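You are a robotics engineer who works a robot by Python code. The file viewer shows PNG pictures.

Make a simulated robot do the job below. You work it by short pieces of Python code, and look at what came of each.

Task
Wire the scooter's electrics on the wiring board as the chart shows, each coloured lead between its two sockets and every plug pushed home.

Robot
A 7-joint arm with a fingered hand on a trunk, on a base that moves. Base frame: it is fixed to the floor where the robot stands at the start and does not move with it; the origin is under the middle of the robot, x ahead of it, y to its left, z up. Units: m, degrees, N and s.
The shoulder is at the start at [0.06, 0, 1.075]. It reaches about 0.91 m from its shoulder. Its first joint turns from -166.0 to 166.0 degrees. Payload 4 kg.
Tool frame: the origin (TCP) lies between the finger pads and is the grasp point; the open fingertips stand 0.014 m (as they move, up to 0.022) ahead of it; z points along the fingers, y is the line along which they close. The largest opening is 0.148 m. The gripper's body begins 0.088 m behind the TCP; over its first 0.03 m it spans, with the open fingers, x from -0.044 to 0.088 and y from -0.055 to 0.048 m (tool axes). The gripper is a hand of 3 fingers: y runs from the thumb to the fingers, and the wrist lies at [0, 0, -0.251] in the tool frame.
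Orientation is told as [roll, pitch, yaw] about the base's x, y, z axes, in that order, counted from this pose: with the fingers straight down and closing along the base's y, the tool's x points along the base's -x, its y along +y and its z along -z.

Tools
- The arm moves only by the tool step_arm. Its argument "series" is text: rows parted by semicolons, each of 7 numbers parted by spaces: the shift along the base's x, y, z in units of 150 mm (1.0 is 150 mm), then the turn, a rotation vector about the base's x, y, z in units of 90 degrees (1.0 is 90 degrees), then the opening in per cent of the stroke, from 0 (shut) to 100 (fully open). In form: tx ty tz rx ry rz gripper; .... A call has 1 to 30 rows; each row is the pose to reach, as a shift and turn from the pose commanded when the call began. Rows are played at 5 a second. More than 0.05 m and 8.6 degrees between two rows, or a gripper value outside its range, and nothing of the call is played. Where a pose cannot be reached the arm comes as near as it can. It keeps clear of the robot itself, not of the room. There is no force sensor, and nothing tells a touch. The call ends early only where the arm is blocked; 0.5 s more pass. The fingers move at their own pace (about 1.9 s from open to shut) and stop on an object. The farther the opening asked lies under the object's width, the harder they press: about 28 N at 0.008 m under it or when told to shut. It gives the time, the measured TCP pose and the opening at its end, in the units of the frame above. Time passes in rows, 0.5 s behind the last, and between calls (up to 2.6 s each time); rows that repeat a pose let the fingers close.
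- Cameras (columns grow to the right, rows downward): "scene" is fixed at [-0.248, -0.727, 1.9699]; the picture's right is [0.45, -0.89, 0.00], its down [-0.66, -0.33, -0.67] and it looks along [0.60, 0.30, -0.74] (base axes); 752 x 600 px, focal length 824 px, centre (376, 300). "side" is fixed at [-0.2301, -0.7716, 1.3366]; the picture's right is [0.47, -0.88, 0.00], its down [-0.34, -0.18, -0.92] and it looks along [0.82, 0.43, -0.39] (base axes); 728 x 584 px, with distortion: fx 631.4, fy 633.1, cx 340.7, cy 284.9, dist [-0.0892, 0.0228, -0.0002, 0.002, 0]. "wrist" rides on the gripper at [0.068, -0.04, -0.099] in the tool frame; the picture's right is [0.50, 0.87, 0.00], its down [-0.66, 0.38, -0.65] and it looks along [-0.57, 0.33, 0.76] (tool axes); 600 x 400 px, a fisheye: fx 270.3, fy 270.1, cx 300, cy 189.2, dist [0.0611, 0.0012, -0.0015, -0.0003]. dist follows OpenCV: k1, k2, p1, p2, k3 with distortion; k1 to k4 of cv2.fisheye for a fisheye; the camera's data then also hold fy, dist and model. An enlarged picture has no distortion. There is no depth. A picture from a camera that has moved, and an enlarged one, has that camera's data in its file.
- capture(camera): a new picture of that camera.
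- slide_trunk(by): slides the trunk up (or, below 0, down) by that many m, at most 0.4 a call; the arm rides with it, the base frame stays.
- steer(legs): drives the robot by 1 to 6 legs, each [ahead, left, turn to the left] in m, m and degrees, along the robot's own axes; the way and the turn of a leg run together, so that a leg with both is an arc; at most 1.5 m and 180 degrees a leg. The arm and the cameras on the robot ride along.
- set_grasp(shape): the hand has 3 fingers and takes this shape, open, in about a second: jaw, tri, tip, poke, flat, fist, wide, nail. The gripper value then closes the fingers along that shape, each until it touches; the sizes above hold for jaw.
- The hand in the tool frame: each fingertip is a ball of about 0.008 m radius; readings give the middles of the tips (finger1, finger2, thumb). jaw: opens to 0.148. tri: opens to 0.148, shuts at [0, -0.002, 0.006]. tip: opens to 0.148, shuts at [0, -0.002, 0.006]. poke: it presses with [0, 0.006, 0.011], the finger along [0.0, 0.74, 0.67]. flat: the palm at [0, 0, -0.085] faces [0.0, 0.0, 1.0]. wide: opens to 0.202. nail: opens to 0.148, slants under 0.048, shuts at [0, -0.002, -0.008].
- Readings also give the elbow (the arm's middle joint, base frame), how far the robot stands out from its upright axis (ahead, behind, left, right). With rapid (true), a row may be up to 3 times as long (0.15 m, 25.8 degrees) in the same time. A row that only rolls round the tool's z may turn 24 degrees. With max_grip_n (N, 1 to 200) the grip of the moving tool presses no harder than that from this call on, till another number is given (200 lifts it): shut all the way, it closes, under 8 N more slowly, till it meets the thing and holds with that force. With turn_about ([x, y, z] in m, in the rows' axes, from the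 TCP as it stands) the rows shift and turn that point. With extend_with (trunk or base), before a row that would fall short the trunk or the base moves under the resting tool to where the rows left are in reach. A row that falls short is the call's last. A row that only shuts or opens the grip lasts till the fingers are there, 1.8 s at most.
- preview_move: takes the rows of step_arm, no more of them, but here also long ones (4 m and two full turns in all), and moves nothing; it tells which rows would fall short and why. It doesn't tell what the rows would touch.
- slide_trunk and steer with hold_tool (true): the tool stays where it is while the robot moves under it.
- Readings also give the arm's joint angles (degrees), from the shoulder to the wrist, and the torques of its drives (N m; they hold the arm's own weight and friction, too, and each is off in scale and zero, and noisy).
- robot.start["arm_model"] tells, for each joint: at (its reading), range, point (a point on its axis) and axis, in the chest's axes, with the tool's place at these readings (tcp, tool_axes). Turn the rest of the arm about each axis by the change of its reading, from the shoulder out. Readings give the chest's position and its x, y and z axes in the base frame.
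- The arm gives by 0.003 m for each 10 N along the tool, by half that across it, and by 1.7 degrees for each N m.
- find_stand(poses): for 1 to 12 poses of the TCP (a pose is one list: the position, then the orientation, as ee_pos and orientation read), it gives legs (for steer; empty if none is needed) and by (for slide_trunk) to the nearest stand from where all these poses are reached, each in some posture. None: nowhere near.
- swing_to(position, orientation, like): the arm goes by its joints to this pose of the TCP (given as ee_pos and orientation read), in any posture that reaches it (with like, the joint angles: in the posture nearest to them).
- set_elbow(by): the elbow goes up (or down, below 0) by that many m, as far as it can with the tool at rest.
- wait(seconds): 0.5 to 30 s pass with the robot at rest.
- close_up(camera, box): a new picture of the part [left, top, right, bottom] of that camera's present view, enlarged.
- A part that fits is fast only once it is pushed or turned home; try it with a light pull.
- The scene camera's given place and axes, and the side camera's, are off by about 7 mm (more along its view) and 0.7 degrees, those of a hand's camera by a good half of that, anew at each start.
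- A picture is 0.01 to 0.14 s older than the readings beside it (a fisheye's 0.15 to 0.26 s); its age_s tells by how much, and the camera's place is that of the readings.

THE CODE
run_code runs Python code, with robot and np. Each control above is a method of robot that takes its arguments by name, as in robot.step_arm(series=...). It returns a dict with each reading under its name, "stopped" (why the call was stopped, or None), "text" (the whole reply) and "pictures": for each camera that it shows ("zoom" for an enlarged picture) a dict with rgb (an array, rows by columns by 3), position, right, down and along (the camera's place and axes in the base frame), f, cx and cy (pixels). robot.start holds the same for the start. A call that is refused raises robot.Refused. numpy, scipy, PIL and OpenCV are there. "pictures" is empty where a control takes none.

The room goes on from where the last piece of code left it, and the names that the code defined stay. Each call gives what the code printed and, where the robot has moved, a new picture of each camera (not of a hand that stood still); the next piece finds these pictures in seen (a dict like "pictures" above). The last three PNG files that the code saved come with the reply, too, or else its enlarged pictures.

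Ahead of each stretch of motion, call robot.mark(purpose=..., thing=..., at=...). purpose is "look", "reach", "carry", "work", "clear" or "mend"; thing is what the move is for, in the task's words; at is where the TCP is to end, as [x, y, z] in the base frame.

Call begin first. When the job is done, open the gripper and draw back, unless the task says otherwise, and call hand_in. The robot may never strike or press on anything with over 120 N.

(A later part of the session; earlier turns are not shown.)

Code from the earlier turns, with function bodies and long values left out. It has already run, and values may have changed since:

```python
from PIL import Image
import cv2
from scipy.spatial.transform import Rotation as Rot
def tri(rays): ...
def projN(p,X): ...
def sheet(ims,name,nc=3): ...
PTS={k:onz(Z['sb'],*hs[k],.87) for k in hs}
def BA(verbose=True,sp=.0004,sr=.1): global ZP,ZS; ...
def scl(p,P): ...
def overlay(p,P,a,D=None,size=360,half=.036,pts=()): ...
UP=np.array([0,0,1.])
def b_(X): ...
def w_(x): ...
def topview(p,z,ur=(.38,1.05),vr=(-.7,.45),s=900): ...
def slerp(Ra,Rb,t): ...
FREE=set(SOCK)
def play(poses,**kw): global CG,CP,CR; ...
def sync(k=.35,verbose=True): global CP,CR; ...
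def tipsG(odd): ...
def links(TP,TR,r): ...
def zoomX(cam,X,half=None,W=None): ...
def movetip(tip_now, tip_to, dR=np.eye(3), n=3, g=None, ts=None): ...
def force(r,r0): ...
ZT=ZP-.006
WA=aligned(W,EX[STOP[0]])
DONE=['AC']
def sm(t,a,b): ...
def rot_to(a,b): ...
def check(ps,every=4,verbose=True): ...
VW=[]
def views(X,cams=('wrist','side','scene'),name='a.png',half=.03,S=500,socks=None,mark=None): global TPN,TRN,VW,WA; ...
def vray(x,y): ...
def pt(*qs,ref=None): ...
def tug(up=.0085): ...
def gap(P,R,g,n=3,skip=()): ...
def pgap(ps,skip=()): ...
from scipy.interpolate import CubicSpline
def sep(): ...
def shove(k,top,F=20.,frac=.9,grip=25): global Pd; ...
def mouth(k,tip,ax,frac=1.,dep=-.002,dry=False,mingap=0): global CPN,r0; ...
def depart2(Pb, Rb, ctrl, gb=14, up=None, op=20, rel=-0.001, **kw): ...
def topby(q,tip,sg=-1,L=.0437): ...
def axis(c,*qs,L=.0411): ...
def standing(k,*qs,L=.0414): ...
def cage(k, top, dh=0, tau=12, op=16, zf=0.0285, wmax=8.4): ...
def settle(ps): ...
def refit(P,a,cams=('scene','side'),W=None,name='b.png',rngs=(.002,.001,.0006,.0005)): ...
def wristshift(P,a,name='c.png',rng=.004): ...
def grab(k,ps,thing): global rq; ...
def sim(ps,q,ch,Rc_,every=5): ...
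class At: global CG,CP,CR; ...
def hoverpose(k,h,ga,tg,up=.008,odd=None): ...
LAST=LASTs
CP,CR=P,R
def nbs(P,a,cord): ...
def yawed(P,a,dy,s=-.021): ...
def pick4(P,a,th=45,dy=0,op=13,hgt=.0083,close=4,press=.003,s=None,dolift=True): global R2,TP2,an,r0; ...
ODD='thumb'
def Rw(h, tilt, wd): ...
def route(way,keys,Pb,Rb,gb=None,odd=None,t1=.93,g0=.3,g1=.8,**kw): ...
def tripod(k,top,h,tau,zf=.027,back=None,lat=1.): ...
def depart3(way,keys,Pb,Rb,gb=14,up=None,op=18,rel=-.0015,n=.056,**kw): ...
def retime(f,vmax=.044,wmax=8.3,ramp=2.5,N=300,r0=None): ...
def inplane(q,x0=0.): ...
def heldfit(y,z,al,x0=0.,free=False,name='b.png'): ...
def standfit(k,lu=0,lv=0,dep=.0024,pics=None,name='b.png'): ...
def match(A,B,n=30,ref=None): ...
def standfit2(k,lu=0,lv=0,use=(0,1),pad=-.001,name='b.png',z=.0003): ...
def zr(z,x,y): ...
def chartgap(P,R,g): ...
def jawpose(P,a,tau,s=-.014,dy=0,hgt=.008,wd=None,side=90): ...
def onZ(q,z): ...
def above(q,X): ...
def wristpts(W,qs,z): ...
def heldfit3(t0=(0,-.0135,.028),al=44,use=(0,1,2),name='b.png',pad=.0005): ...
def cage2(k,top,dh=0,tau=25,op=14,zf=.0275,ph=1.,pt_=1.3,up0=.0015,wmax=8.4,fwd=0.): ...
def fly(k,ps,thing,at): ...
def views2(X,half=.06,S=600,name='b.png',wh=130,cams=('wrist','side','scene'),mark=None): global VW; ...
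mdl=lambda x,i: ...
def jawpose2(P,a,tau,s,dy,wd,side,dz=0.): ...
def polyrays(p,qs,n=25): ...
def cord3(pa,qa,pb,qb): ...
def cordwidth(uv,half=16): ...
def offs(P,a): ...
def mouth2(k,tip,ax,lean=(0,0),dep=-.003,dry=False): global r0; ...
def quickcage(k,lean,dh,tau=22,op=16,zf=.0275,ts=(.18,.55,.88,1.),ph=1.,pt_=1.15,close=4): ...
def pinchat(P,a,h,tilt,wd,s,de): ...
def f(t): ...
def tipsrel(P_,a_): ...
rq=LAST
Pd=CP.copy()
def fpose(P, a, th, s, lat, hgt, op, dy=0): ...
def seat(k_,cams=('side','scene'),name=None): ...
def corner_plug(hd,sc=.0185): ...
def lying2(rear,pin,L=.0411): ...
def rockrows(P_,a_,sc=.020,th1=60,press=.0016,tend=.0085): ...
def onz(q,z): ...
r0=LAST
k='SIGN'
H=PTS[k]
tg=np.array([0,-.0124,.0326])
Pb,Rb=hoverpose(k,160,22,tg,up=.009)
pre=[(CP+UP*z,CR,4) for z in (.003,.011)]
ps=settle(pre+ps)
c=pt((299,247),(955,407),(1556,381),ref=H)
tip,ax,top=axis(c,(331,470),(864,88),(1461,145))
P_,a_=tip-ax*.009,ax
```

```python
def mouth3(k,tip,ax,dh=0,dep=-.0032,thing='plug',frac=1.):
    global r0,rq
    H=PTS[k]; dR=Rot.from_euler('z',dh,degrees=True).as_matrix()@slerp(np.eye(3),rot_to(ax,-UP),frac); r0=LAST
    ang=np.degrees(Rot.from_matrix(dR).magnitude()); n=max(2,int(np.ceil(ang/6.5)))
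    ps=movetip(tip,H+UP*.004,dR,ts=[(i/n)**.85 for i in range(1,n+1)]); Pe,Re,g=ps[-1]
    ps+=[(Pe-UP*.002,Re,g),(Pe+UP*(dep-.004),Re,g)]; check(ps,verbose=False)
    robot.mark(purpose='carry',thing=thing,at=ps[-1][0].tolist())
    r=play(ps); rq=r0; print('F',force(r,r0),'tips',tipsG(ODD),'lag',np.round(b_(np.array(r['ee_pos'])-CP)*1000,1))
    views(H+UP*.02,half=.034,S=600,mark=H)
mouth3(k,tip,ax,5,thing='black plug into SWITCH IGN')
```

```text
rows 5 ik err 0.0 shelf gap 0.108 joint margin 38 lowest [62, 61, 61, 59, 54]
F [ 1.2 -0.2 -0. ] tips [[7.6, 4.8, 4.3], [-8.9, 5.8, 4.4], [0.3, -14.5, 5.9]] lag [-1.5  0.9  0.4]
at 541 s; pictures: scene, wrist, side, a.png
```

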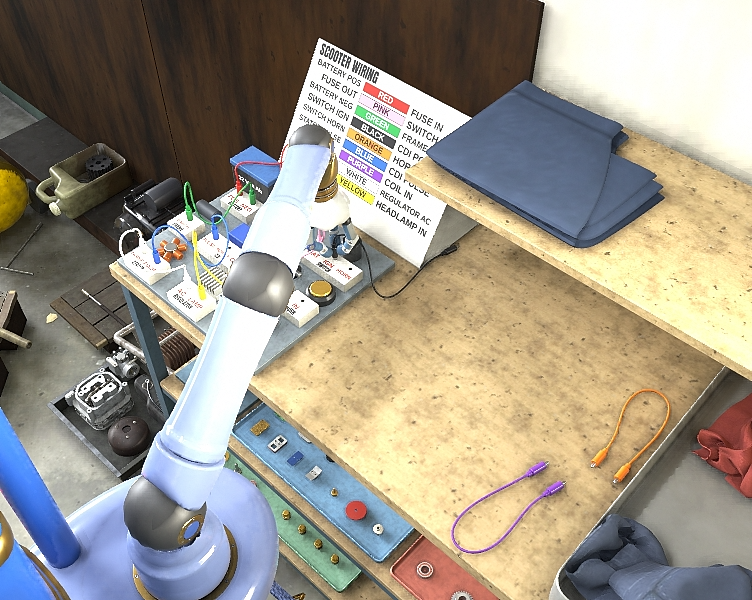

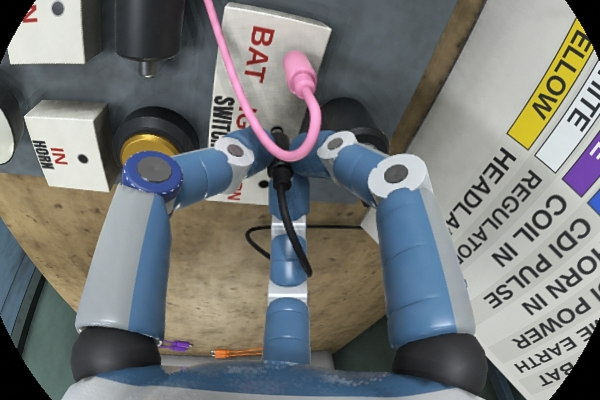

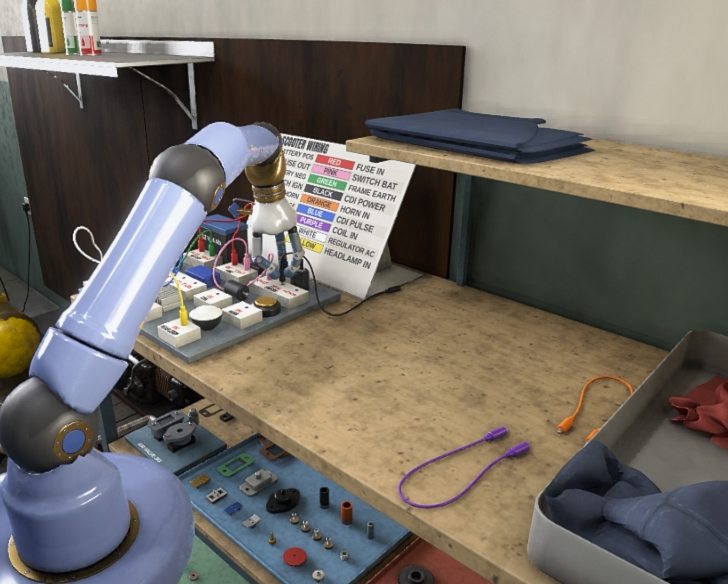

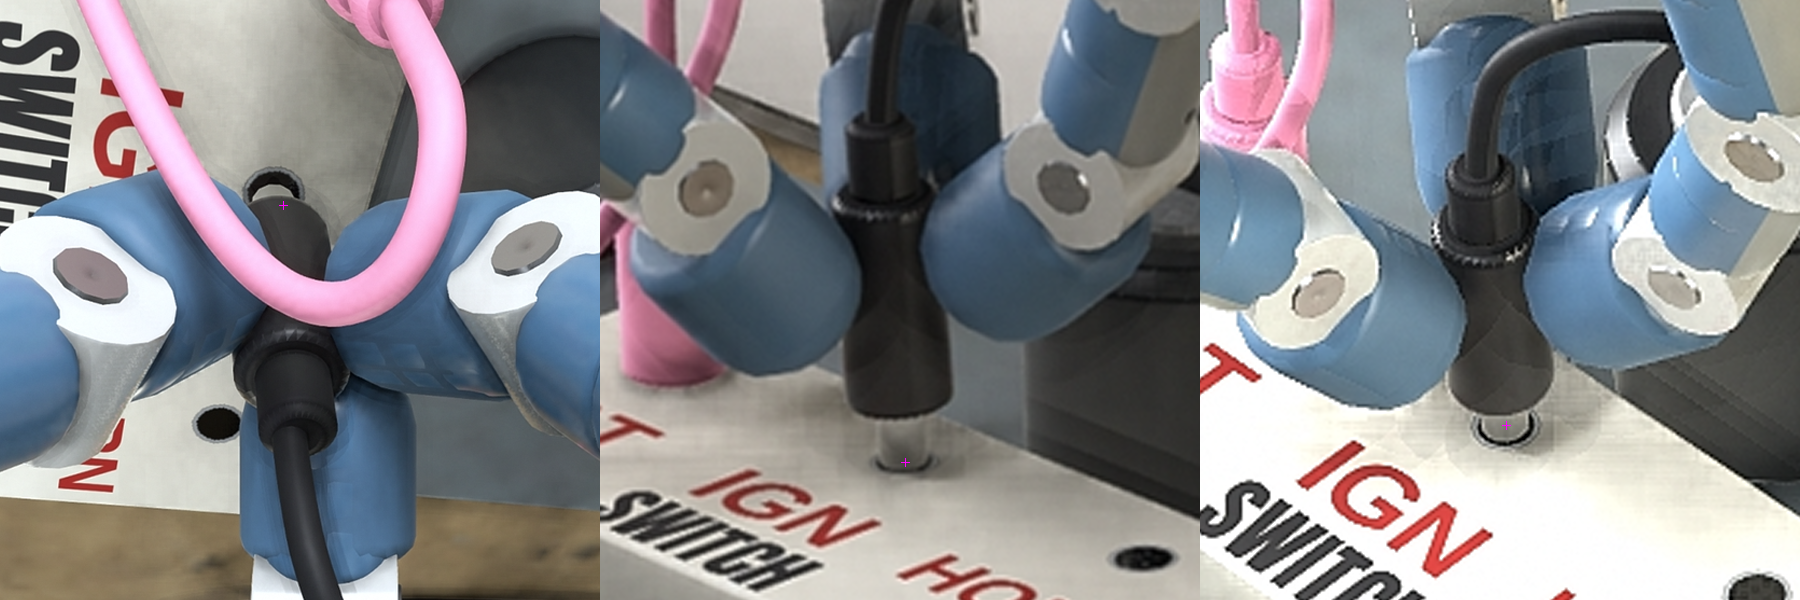

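```python
top0=standing(k,(880,122),(1481,171))
robot.mark(purpose='work',thing='push the black plug home in SWITCH IGN',at=(CP-UP*.007).tolist())
r=play([(CP.copy(),CR,0)],max_grip_n=25); print(tipsG(ODD),np.round(b_(np.array(r['ee_pos'])-CP)*1000,1))
views(H+UP*.02,half=.034,S=600,mark=H)
```

```text
top [-1.8  0.2 41.7] lean [-2.5  0.3] res 0.4
[[6.5, 4.5, 3.3], [-8.9, 6.1, 3.1], [-0.1, -13.0, 5.0]] [-1.8  1.2 -0. ]
at 541 s; pictures: scene, wrist, side, a.png
```

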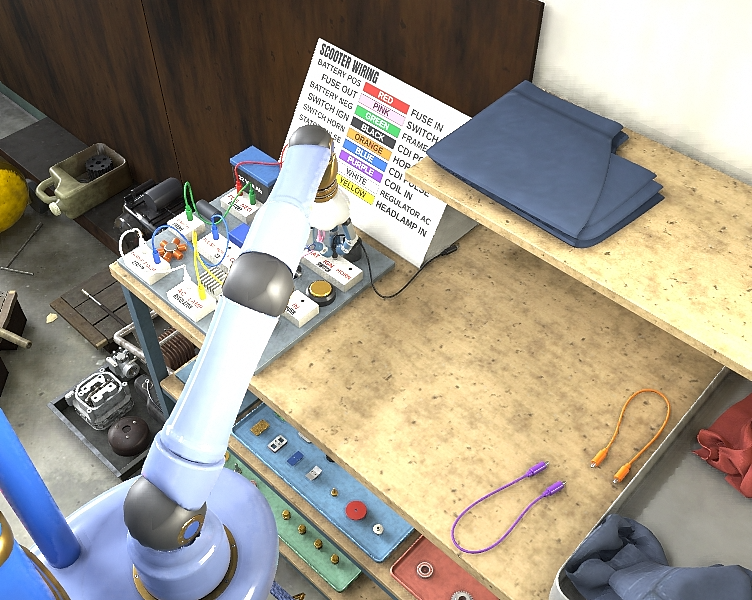

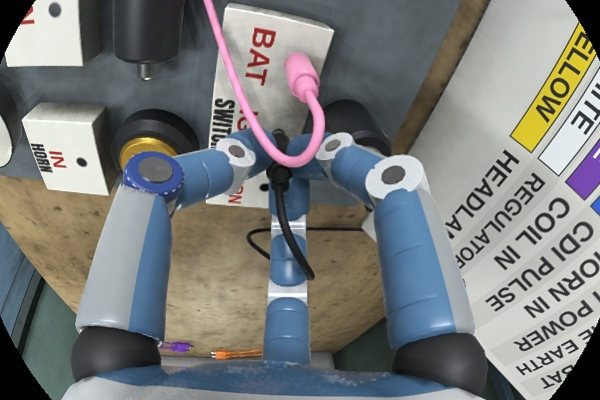

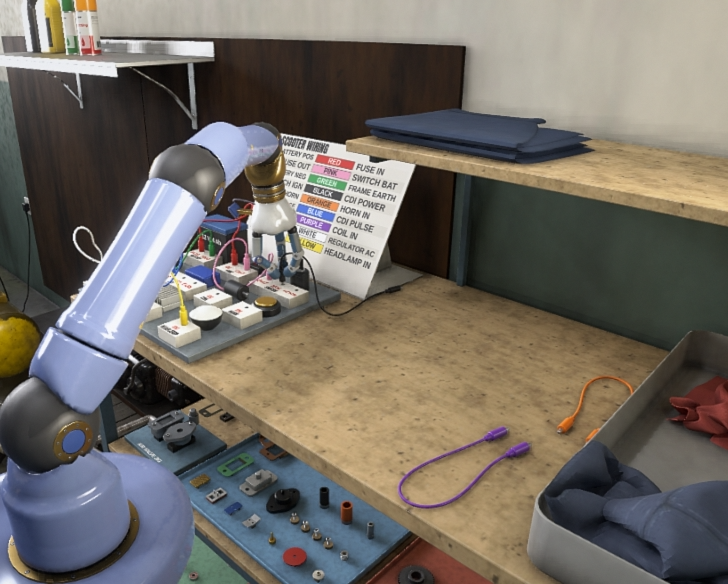

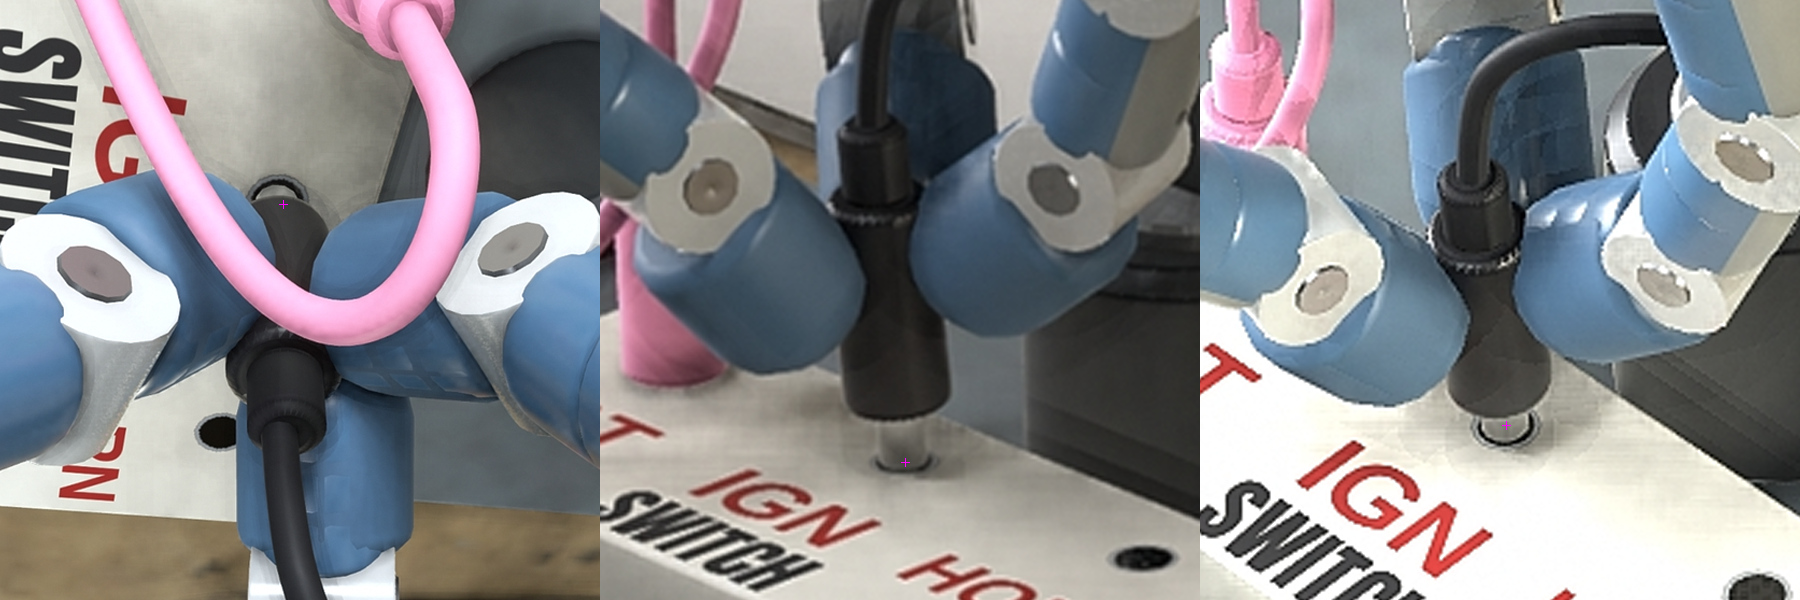

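```python
top=standing(k,(872,127),(1471,178))
r=shove(k,top,F=25,frac=.7)
views(H+UP*.016,half=.03,S=600,mark=H,cams=('side','scene'))
```

```text
top [-3.2  0.2 41.5] lean [-4.4  0.3] res 0.3
lean [-4.4  0.3] depth 2.1
[('keybody', 4), ('key', 8), ('bSW', 9)]
push F [-3.2  0.4 15.1] gone down 19.7 lag [-0.8  0.8  7. ] tips [[5.9, 4.5, 2.5], [-8.9, 6.1, 3.1], [-0.1, -13.0, 5.0]]
at 542 s; pictures: scene, wrist, side, b.png, a.png
```

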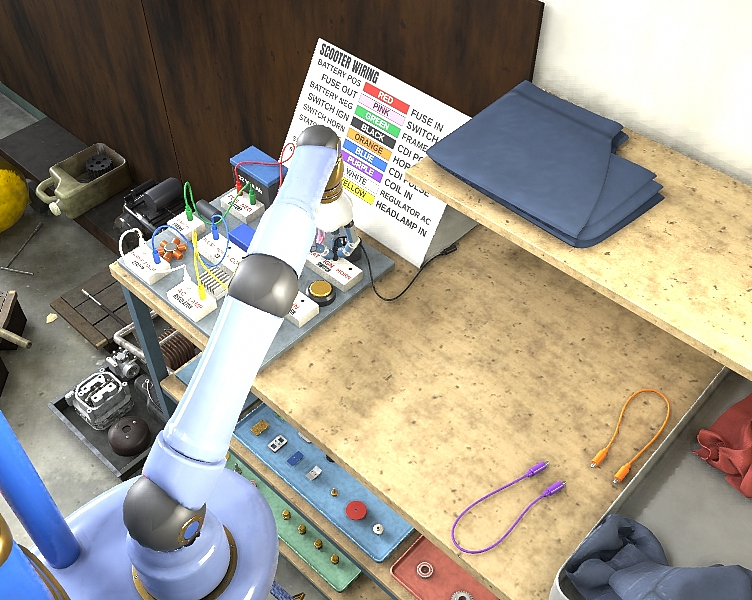

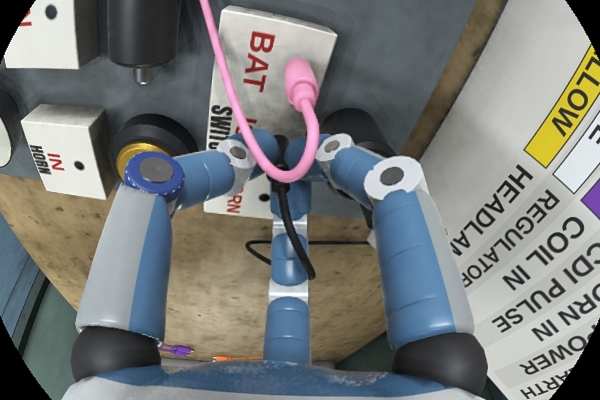

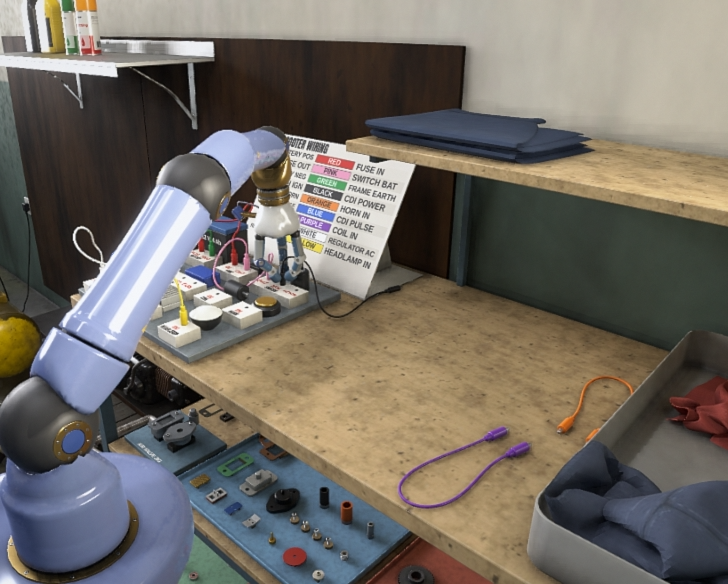

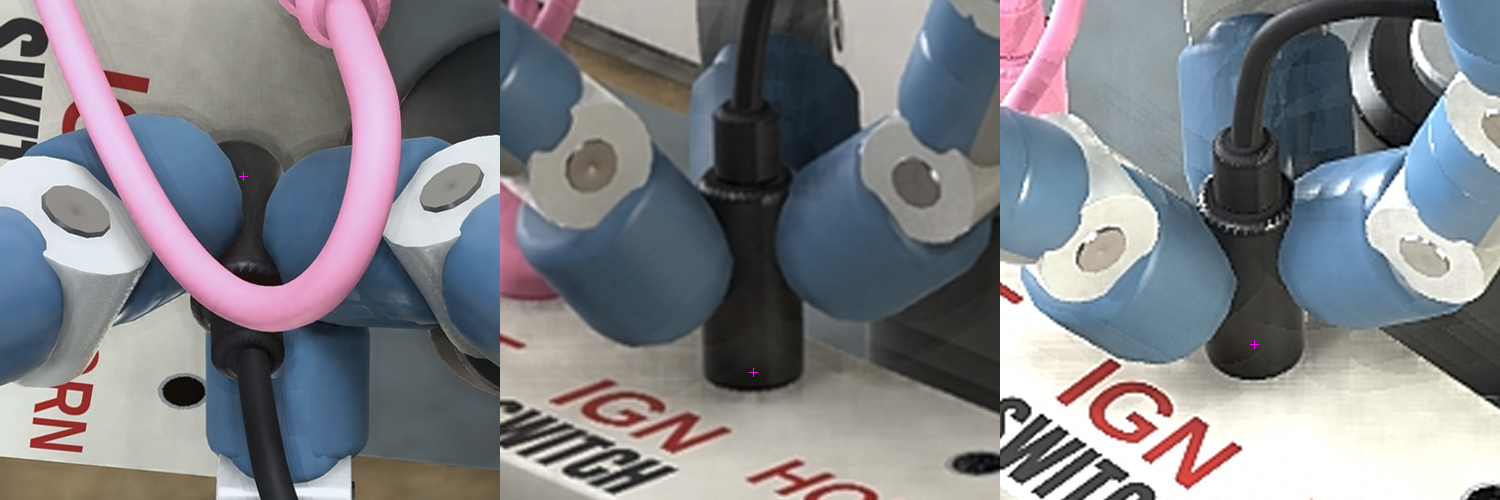

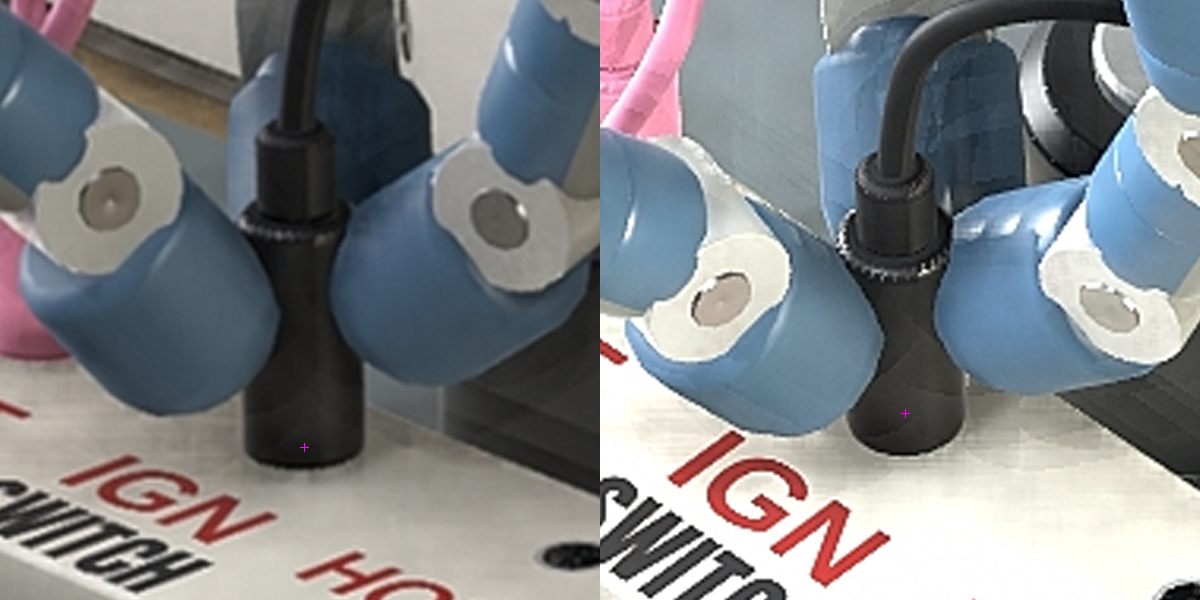

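```python
robot.mark(purpose='work',thing='light pull on the black plug in SWITCH IGN',at=(Pd+UP*.009).tolist())
tug(.0092)
views(H+UP*.016,half=.03,S=600,mark=H,cams=('side','scene'))
# where the twin lies now
Xg=w_([.90,-.10,ZP]); p1=zoomX('scene',Xg); p2=zoomX('side',Xg)
sheet([cv2.resize(p1['rgb'],(900,720)),cv2.resize(p2['rgb'],(900,720))],'b.png',2)
```

```text
pull F [-1.   1.  -2.8] rose 1.3 lag [-1.4  0.3 -0.9]
at 543 s; pictures: scene, wrist, side, a.png, b.png
```

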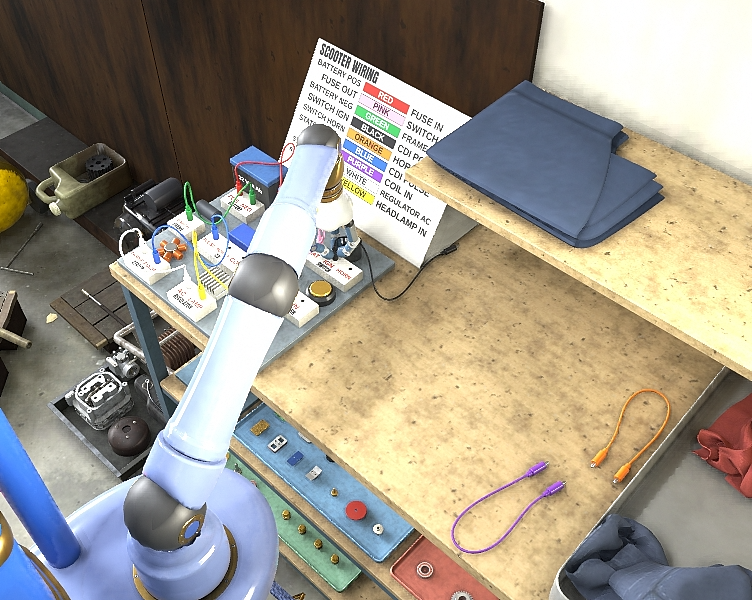

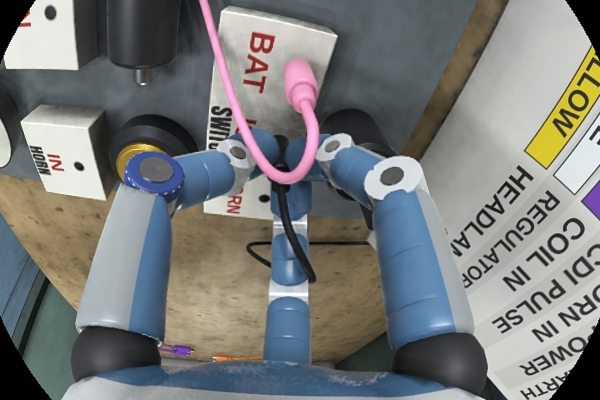

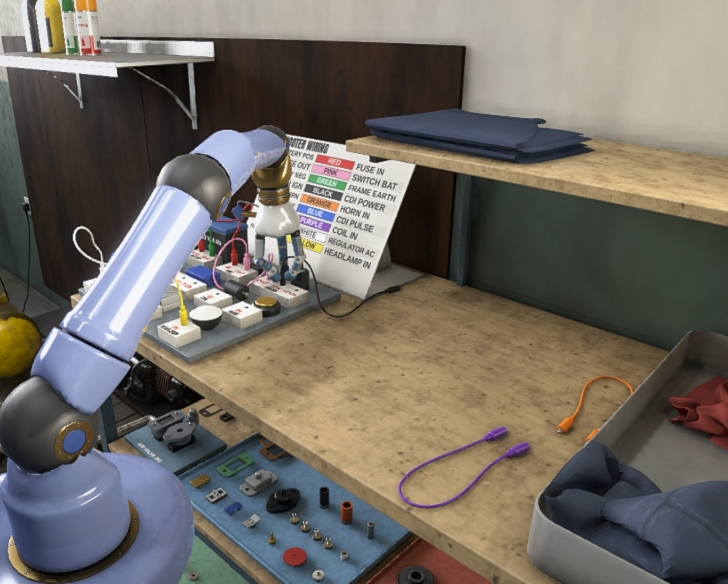

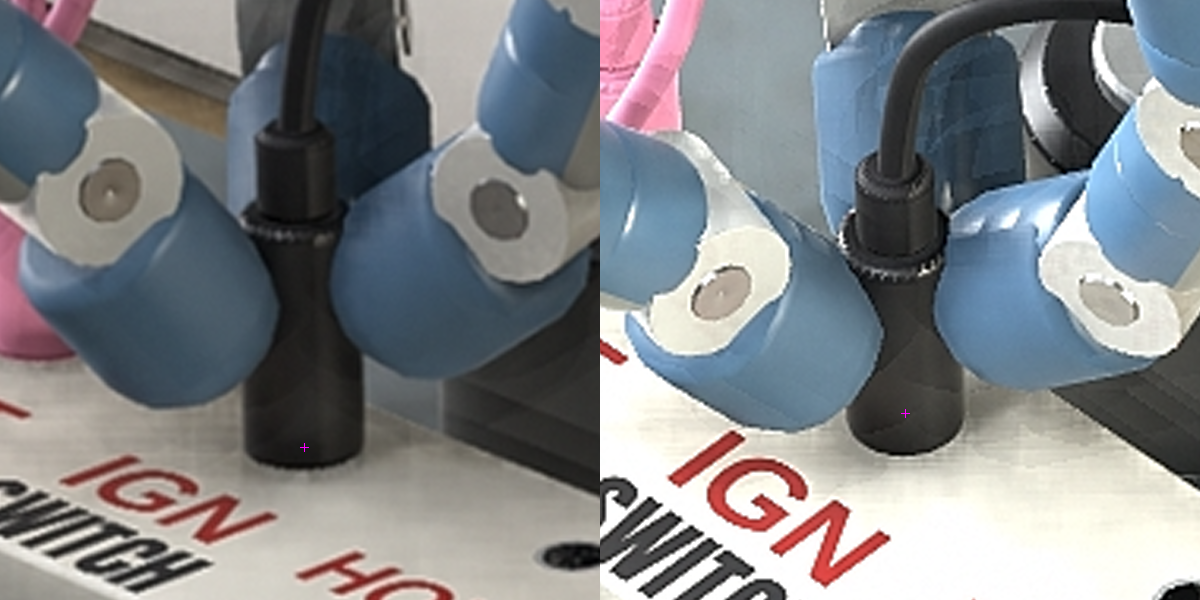

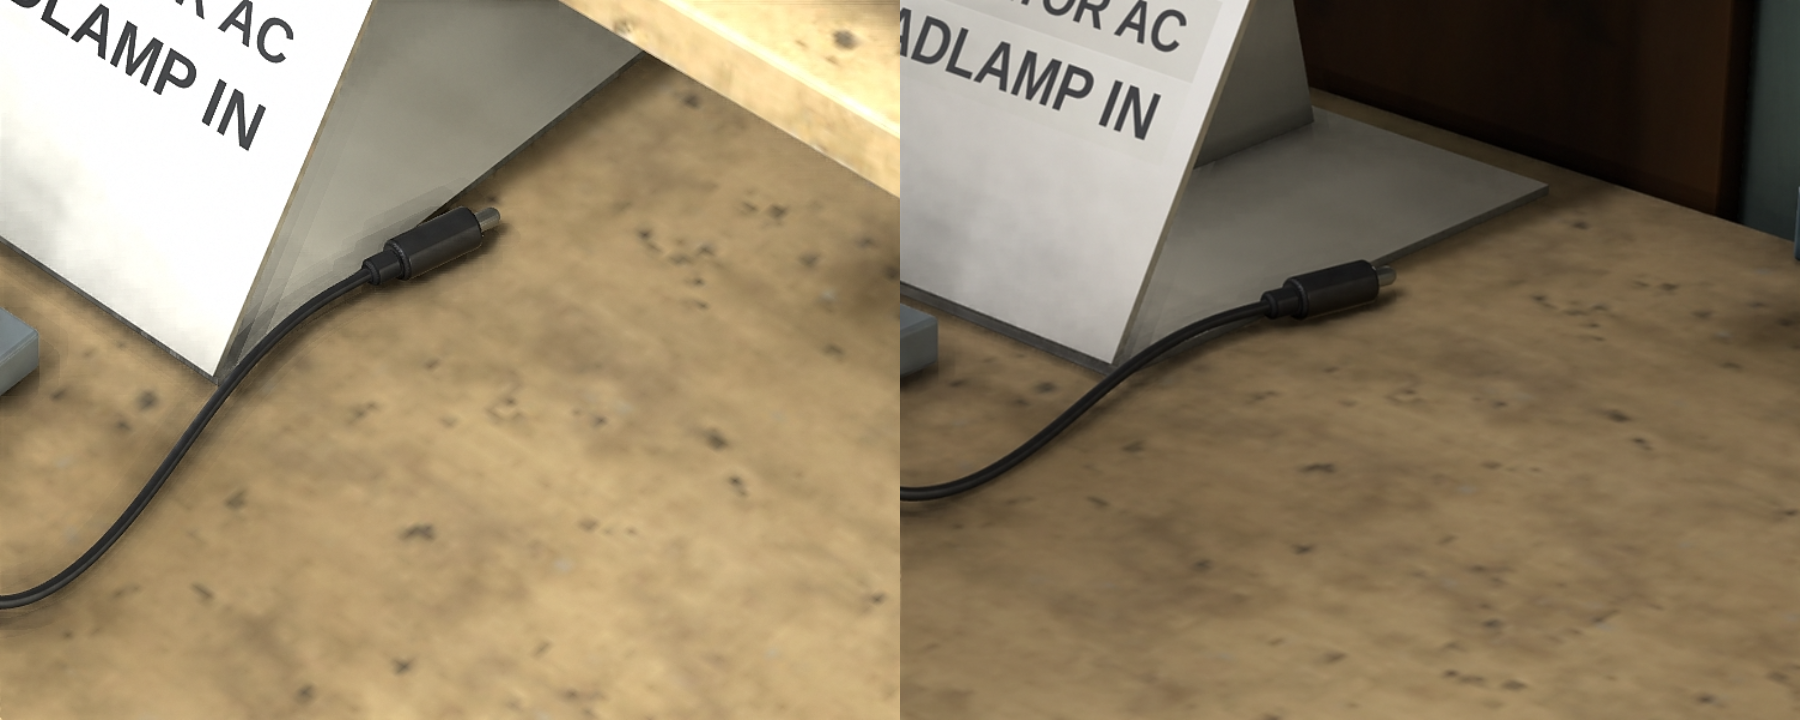

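```python
WA_=WA
Xg=w_([.77,-.04,.86]); VW=[]; ims=[]
for c_ in ('side','scene'):
    p=zoomX(c_,Xg,half=75); sc=scl(p,Xg); q=projN(p,Xg)[0]; h=.10*sc; S=800; kk=S/(2*h)
    M=np.array([[kk,0,-(q[0]-h)*kk+.5*kk-.5],[0,kk,-(q[1]-h)*kk+.5*kk-.5]]); ims.append(cv2.warpAffine(p['rgb'],M,(S,S),flags=cv2.INTER_CUBIC)); VW.append((p,q-h,kk,S))
sheet(ims,'a.png',2)
pz=zoomX('scene',w_([.83,-.07,ZT]),half=90); Image.fromarray(topview(pz,ZT+.002,(.66,1.0),(-.2,.05),2600)).save('b.png')
```

```text
at 543 s; pictures: a.png, b.png
```

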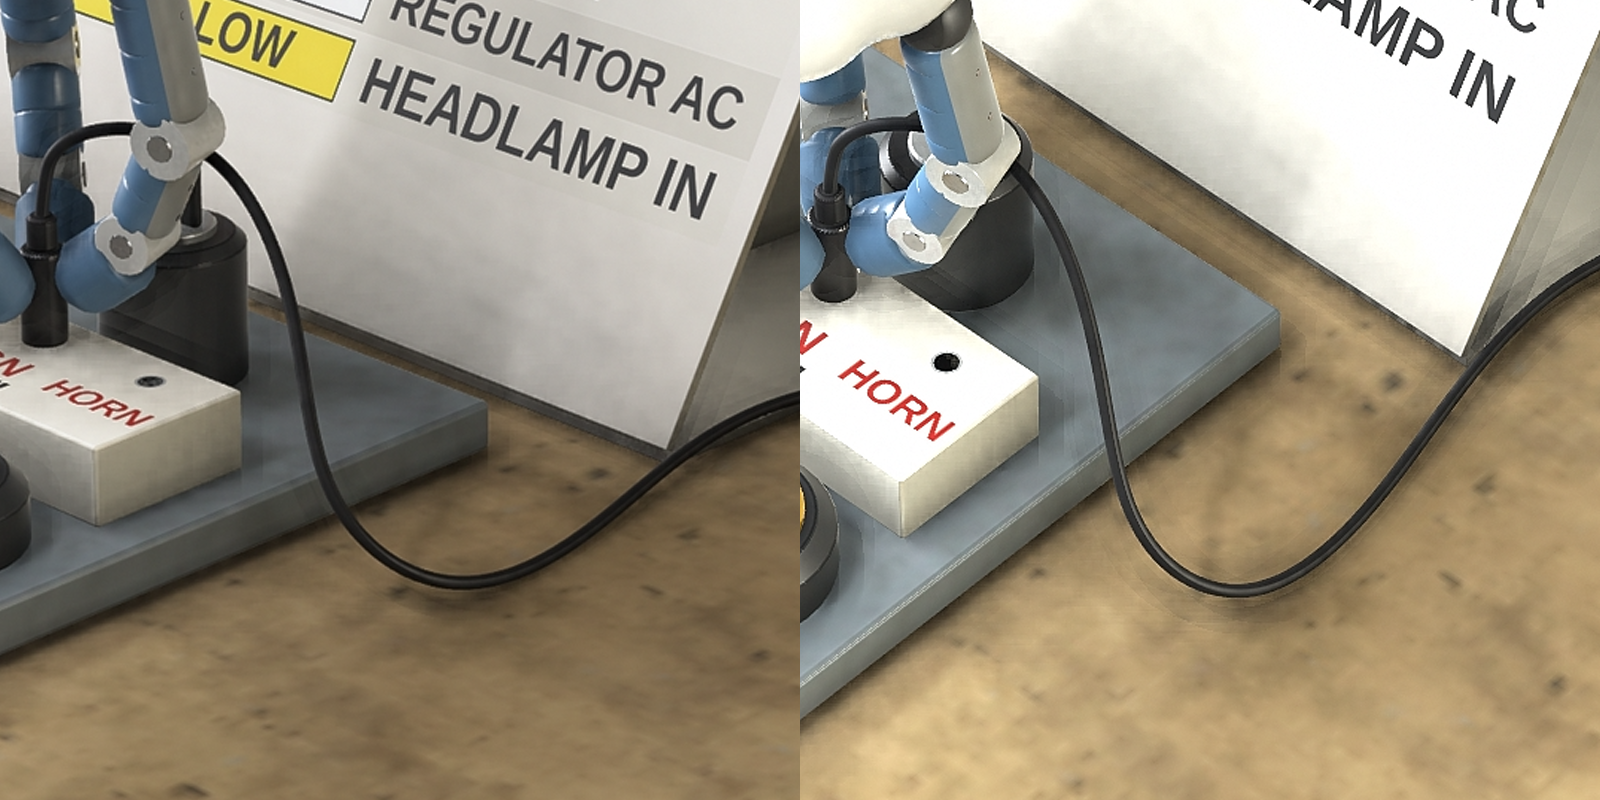

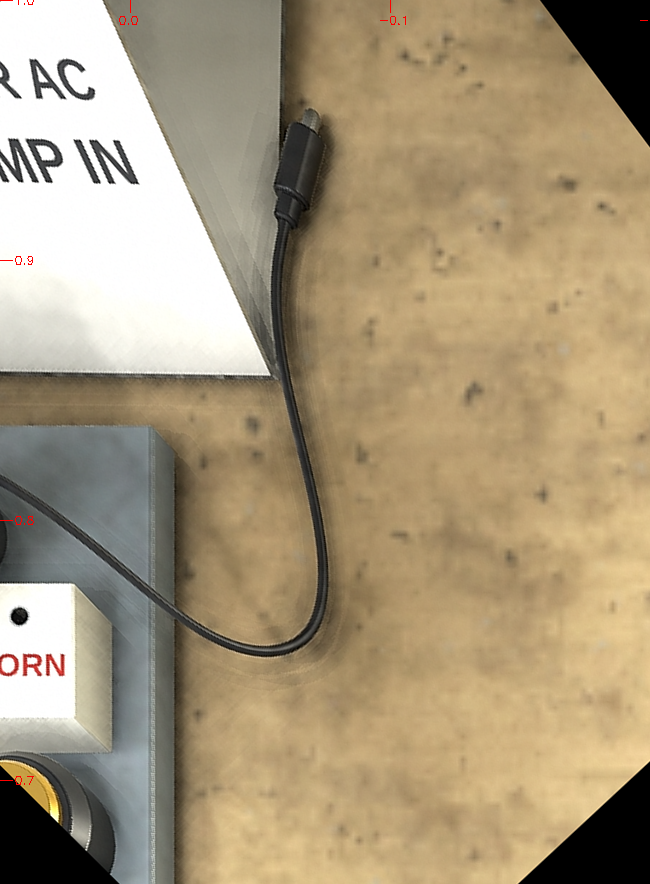

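```python
def trace(A,B):
    # A: points along the cord in one view, B: polyline in the other; matches by the nearest rays, in order
    Bp=np.array(B,float); s=np.r_[0,np.cumsum(np.linalg.norm(np.diff(Bp,axis=0),axis=1))]; cs=CubicSpline(s,Bp); ss=np.linspace(0,s[-1],500); rb=[vray(*cs(x)) for x in ss]; out=[]
    for i,qa in enumerate(A):
        ra=vray(*qa); T=[tri([ra,r_]) for r_ in rb]; e=np.array([t[1][0] for t in T])+np.abs(ss/s[-1]-i/(len(A)-1))*.002; j=int(np.argmin(e)); out.append(T[j][0]); print(np.round(b_(T[j][0]),3),round(T[j][1][0]*1000,1),round(ss[j]/s[-1],2))
    return np.array(out)
C3=trace([(232,175),(270,240),(296,325),(308,400),(326,480),(365,543),(420,576),(480,582),(545,558),(610,510),(670,463)],[(1020,172),(1058,232),(1087,305),(1102,385),(1116,465),(1142,530),(1190,578),(1250,592),(1310,565),(1375,497),(1440,412),(1475,368)])
print(ZT)
```

```text
[0.761 0.01  0.909] 0.0 0.01
[ 0.76  -0.005  0.896] 0.0 0.11
[ 0.747 -0.026  0.883] 0.0 0.24
[ 0.732 -0.046  0.874] 0.0 0.36
[ 0.737 -0.047  0.851] 0.0 0.43
[ 0.74  -0.057  0.836] 0.0 0.51
[ 0.748 -0.068  0.828] 0.0 0.58
[ 0.764 -0.074  0.823] 0.1 0.65
[ 0.788 -0.074  0.821] 0.1 0.75
[ 0.818 -0.068  0.823] 0.0 0.87
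[ 0.848 -0.062  0.824] 0.0 0.98
0.8192469682522683
at 543 s; pictures: none, as the robot has not moved
```

```python
def thumbat(u,v,z,h,tilt,wd,op):
    R=Rw(h,tilt,wd); return w_([u,v,z])-R@np.array([0,-(.0078+op*.00074),.0045]),R,op
Pb,Rb,_=thumbat(.777,-.054,ZT+.030,72,18,138,30)
P0=CP-UP*.0008
pre=[(P0,CR,8),(P0+UP*.004,CR,12),(P0+UP*.014,CR,14),(P0+UP*.034,CR,14)]
with At(*pre[-1]): ps=route([b_(P0+UP*.058),(.745,-.005,.955),(.760,-.065,.925),b_(Pb+UP*.03)],[(.12,163,9,165),(.42,120,16,150),(.72,80,19,140)],Pb,Rb,gb=30,r0=.9,g0=.35,g1=.75)
ps=settle(pre+ps); check(ps,every=3); pgap(ps); print([chartgap(*p) for p in ps])
pl=thumbat(.777,-.054,ZT+.0092,72,18,138,30); print(gap(*pl),[np.round(b_(x[0])-[0,0,ZT],3).tolist() for x in links(pl[0],pl[1],.030)])
```

```text
2 [ -6  45  35  55 -27  82  50] [0.742 0.057 0.896] 0.1
   5 [ -7  39  32  54 -29  85  56] [0.742 0.04  0.952] 0.102
   8 [ -6  35  28  60 -28  80  78] [0.744 0.007 0.956] 0.079
   11 [ -6  32  23  65 -27  77  99] [ 0.749 -0.027  0.95 ] 0.055
   14 [ -6  32  17  68 -26  73 121] [ 0.758 -0.059  0.931] 0.037
   17 [ -5  35  14  74 -26  64 134] [ 0.766 -0.082  0.864] 0.031
   19 [ -5  35  13  75 -26  63 134] [ 0.766 -0.081  0.857] 0.034
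rows 20 ik err 0.0002 shelf gap 0.026 joint margin 29 lowest [45, 49, 59, 79, 101, 113, 116, 116, 116, 115, 113, 110, 106, 100, 91, 72, 43, 23, 17, 17]
least gap ('keybody', 4) at row 0 of 20 [4, 4, 8, 14, 31, 42, 47, 52, 58, 62, 65, 67, 67, 66, 63, 56, 43, 29, 24, 23]
[102, 103, 107, 118, 130, 135, 134, 133, 132, 130, 128, 124, 121, 117, 113, 103, 84, 74, 72, 72]
[('board', 8), ('bSW', 19), ('keybody', 40)] [[0.787, -0.104, 0.021], [0.739, -0.089, 0.006], [0.777, -0.054, 0.008]]
at 543 s; pictures: none, as the robot has not moved
```

```python
Pb,Rb,_=thumbat(.777,-.054,ZT+.030,72,18,130,30)
with At(*pre[-1]): ps=route([b_(P0+UP*.058),(.745,-.005,.955),(.760,-.065,.925),b_(Pb+UP*.03)],[(.12,163,9,165),(.42,120,16,148),(.72,80,19,134)],Pb,Rb,gb=30,r0=.9,g0=.35,g1=.75)
ps=settle(pre+ps); check(ps,verbose=False)
robot.mark(purpose='clear',thing='plug in SWITCH IGN',at=ps[4][0].tolist())
r=play(ps[:1]); DONE.append('SIGN'); FREE.remove('SIGN')
robot.mark(purpose='reach',thing='black cord, to draw its free plug out from beside the chart',at=(Pb-UP*.021).tolist())
r=play(ps[1:]); W=sync(); print(tipsG(ODD)); print([np.round(b_(CP+CR@np.array(t))-[0,0,ZT],4).tolist() for t in LAST['fingertips']])
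views2(w_([.765,-.06,.84]),half=.08,wh=150)
```

```text
rows 20 ik err 0.0002 shelf gap 0.028 joint margin 29 lowest [45, 49, 59, 79, 101, 113, 116, 116, 116, 115, 113, 110, 106, 100, 91, 73, 45, 25, 19, 19]
err mm [-1.   0.3  1.6] deg [-0.2  -0.1  -0.07]
[[25.7, 14.3, 5.8], [-26.1, 14.7, 5.9], [0.5, -30.3, 5.4]]
[[0.7862, -0.1026, 0.0433], [0.7383, -0.0886, 0.0297], [0.7774, -0.054, 0.0298]]
at 548 s; pictures: scene, wrist, side, b.png
```

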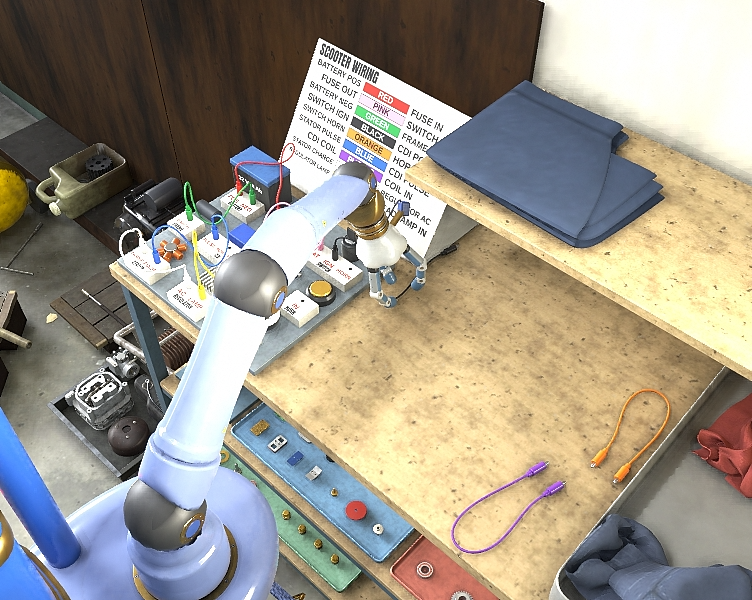

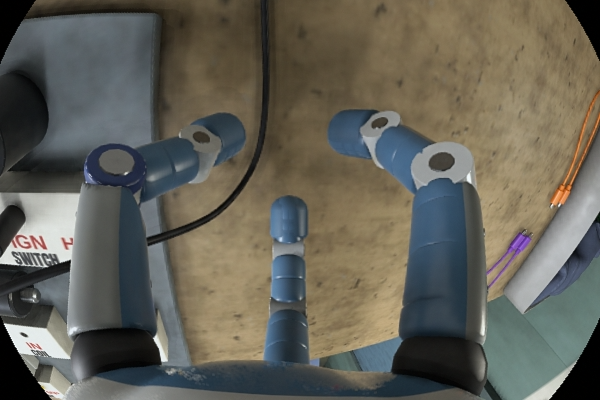

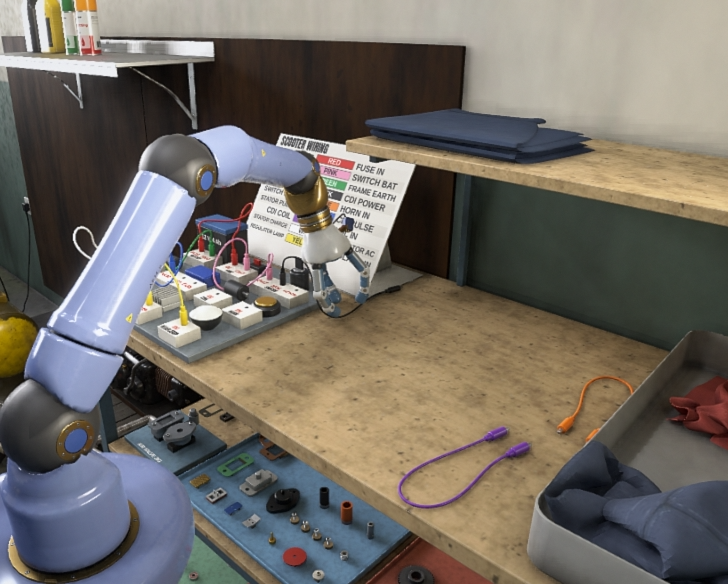

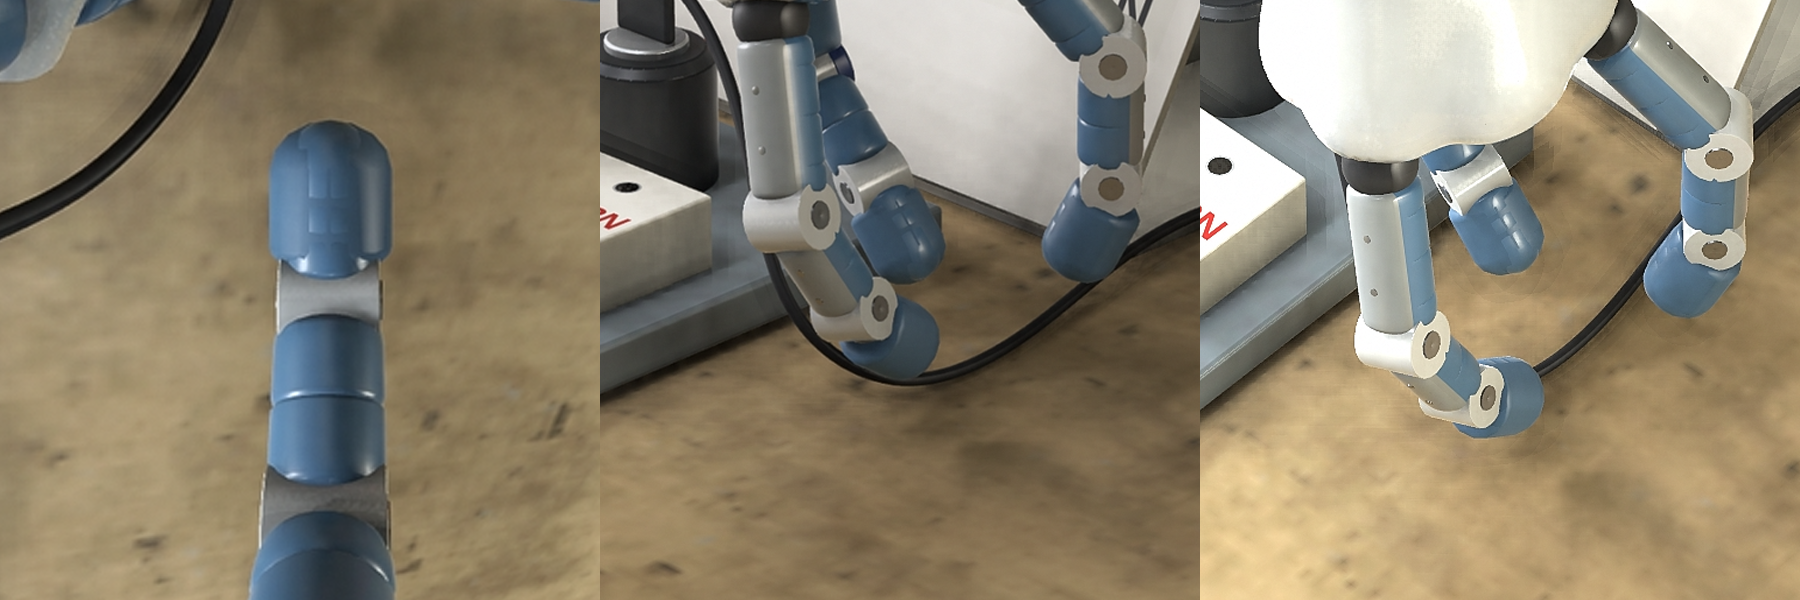

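```python
def lowtip(P,R,op,z):
    zz=min(x[0][2] for x in links(P,R,.0078+op*.00074)); return (P+UP*(ZT+z-zz),R,op)
def f(t):
    u=.777+(.625-.777)*t; v=-.054+(-.125+.054)*(1-(1-t)**1.35)
    e=sm(t,.1,.9); P,R,op=thumbat(u,v,ZT+.01,72+(32-72)*e,18+(7-18)*e,130+(100-130)*e,30); return lowtip(P,R,op,.0090)
p0=f(0); ps=[(p0[0]+UP*.012,p0[1],30),(p0[0]+UP*.003,p0[1],30)]+retime(f,vmax=.022,r0=2.)
ps=settle(ps); check(ps,every=3); pgap(ps); print([round((p[0]+p[1]@np.array([0,-.030,.0055]))[2]-ZT,4) for p in ps])
robot.mark(purpose='work',thing='draw the black cord toward me',at=ps[-1][0].tolist())
r0=LAST; r=play(ps); W=sync(); print(force(r,r0))
```

```text
2 [ -7  37  12  76 -26  63 135] [ 0.762 -0.084  0.839] 0.044
   5 [ -5  29  10  87 -22  61 144] [ 0.71  -0.109  0.838] 0.045
   8 [ -3  22   7  99 -15  59 155] [ 0.649 -0.13   0.837] 0.07
   11 [ -6  15   0 108  -8  57 160] [ 0.603 -0.14   0.836] 0.107
   13 [ -9  14  -3 109  -7  57 159] [ 0.599 -0.14   0.836] 0.11
rows 14 ik err 0.0001 shelf gap 0.039 joint margin 12 lowest [11, 2, -1, -1, -1, -1, -1, -1, -1, -1, -1, -1, -1, -1]
least gap ('board', 10) at row 1 of 14 [17, 10, 10, 15, 23, 31, 40, 50, 60, 70, 76, 78, 79, 79]
[np.float64(0.0215), np.float64(0.0125), np.float64(0.0095), np.float64(0.0095), np.float64(0.0095), np.float64(0.0097), np.float64(0.01), np.float64(0.0102), np.float64(0.0103), np.float64(0.0104), np.float64(0.0104), np.float64(0.0104), np.float64(0.0104), np.float64(0.0104)]
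err mm [0.3 1.3 1.1] deg [ 0.24 -0.3  -0.11]
[2.8 4.1 9.1]
at 551 s; pictures: scene, wrist, side
```

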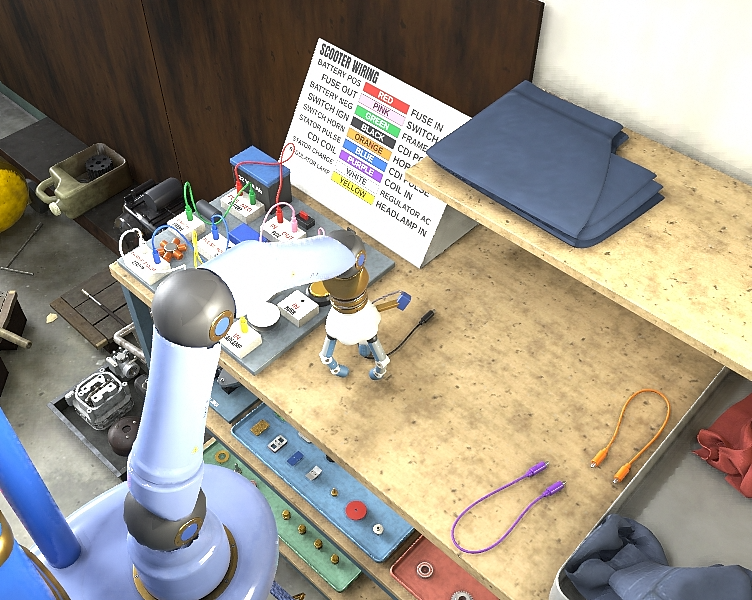

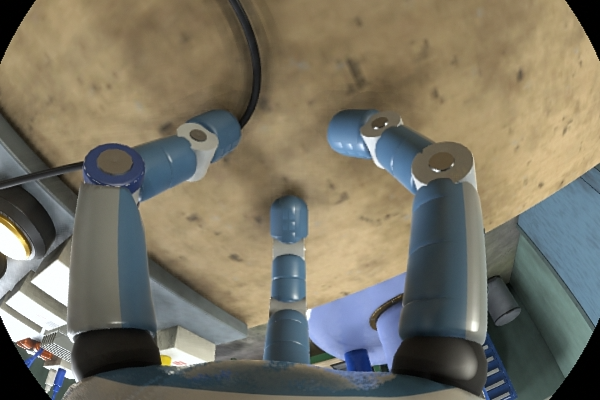

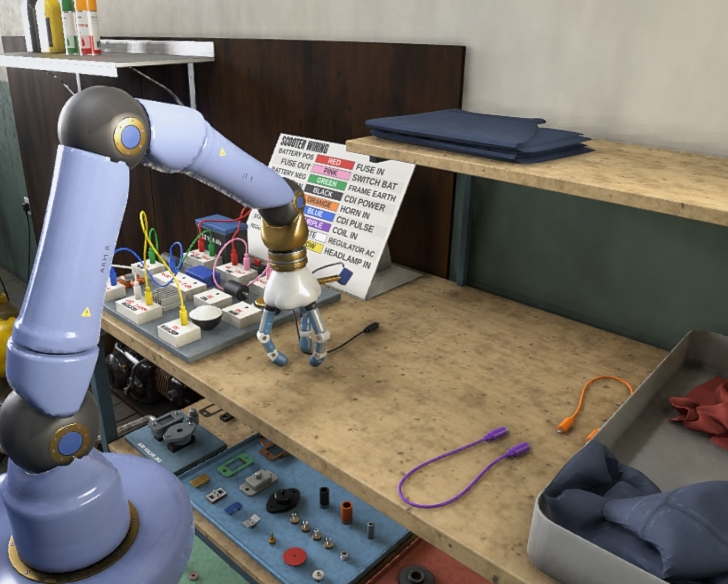

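```python
pz=zoomX('scene',w_([.72,-.11,ZT]),half=90); Image.fromarray(topview(pz,ZP,(.56,.84),(-.24,.04),3000)).save('a.png')
print(LAST['joint angles'])
```

```text
[-0.2, 14.6, 7.5, 108.3, -10.3, 57.1, 161.3]
at 551 s; pictures: a.png
```

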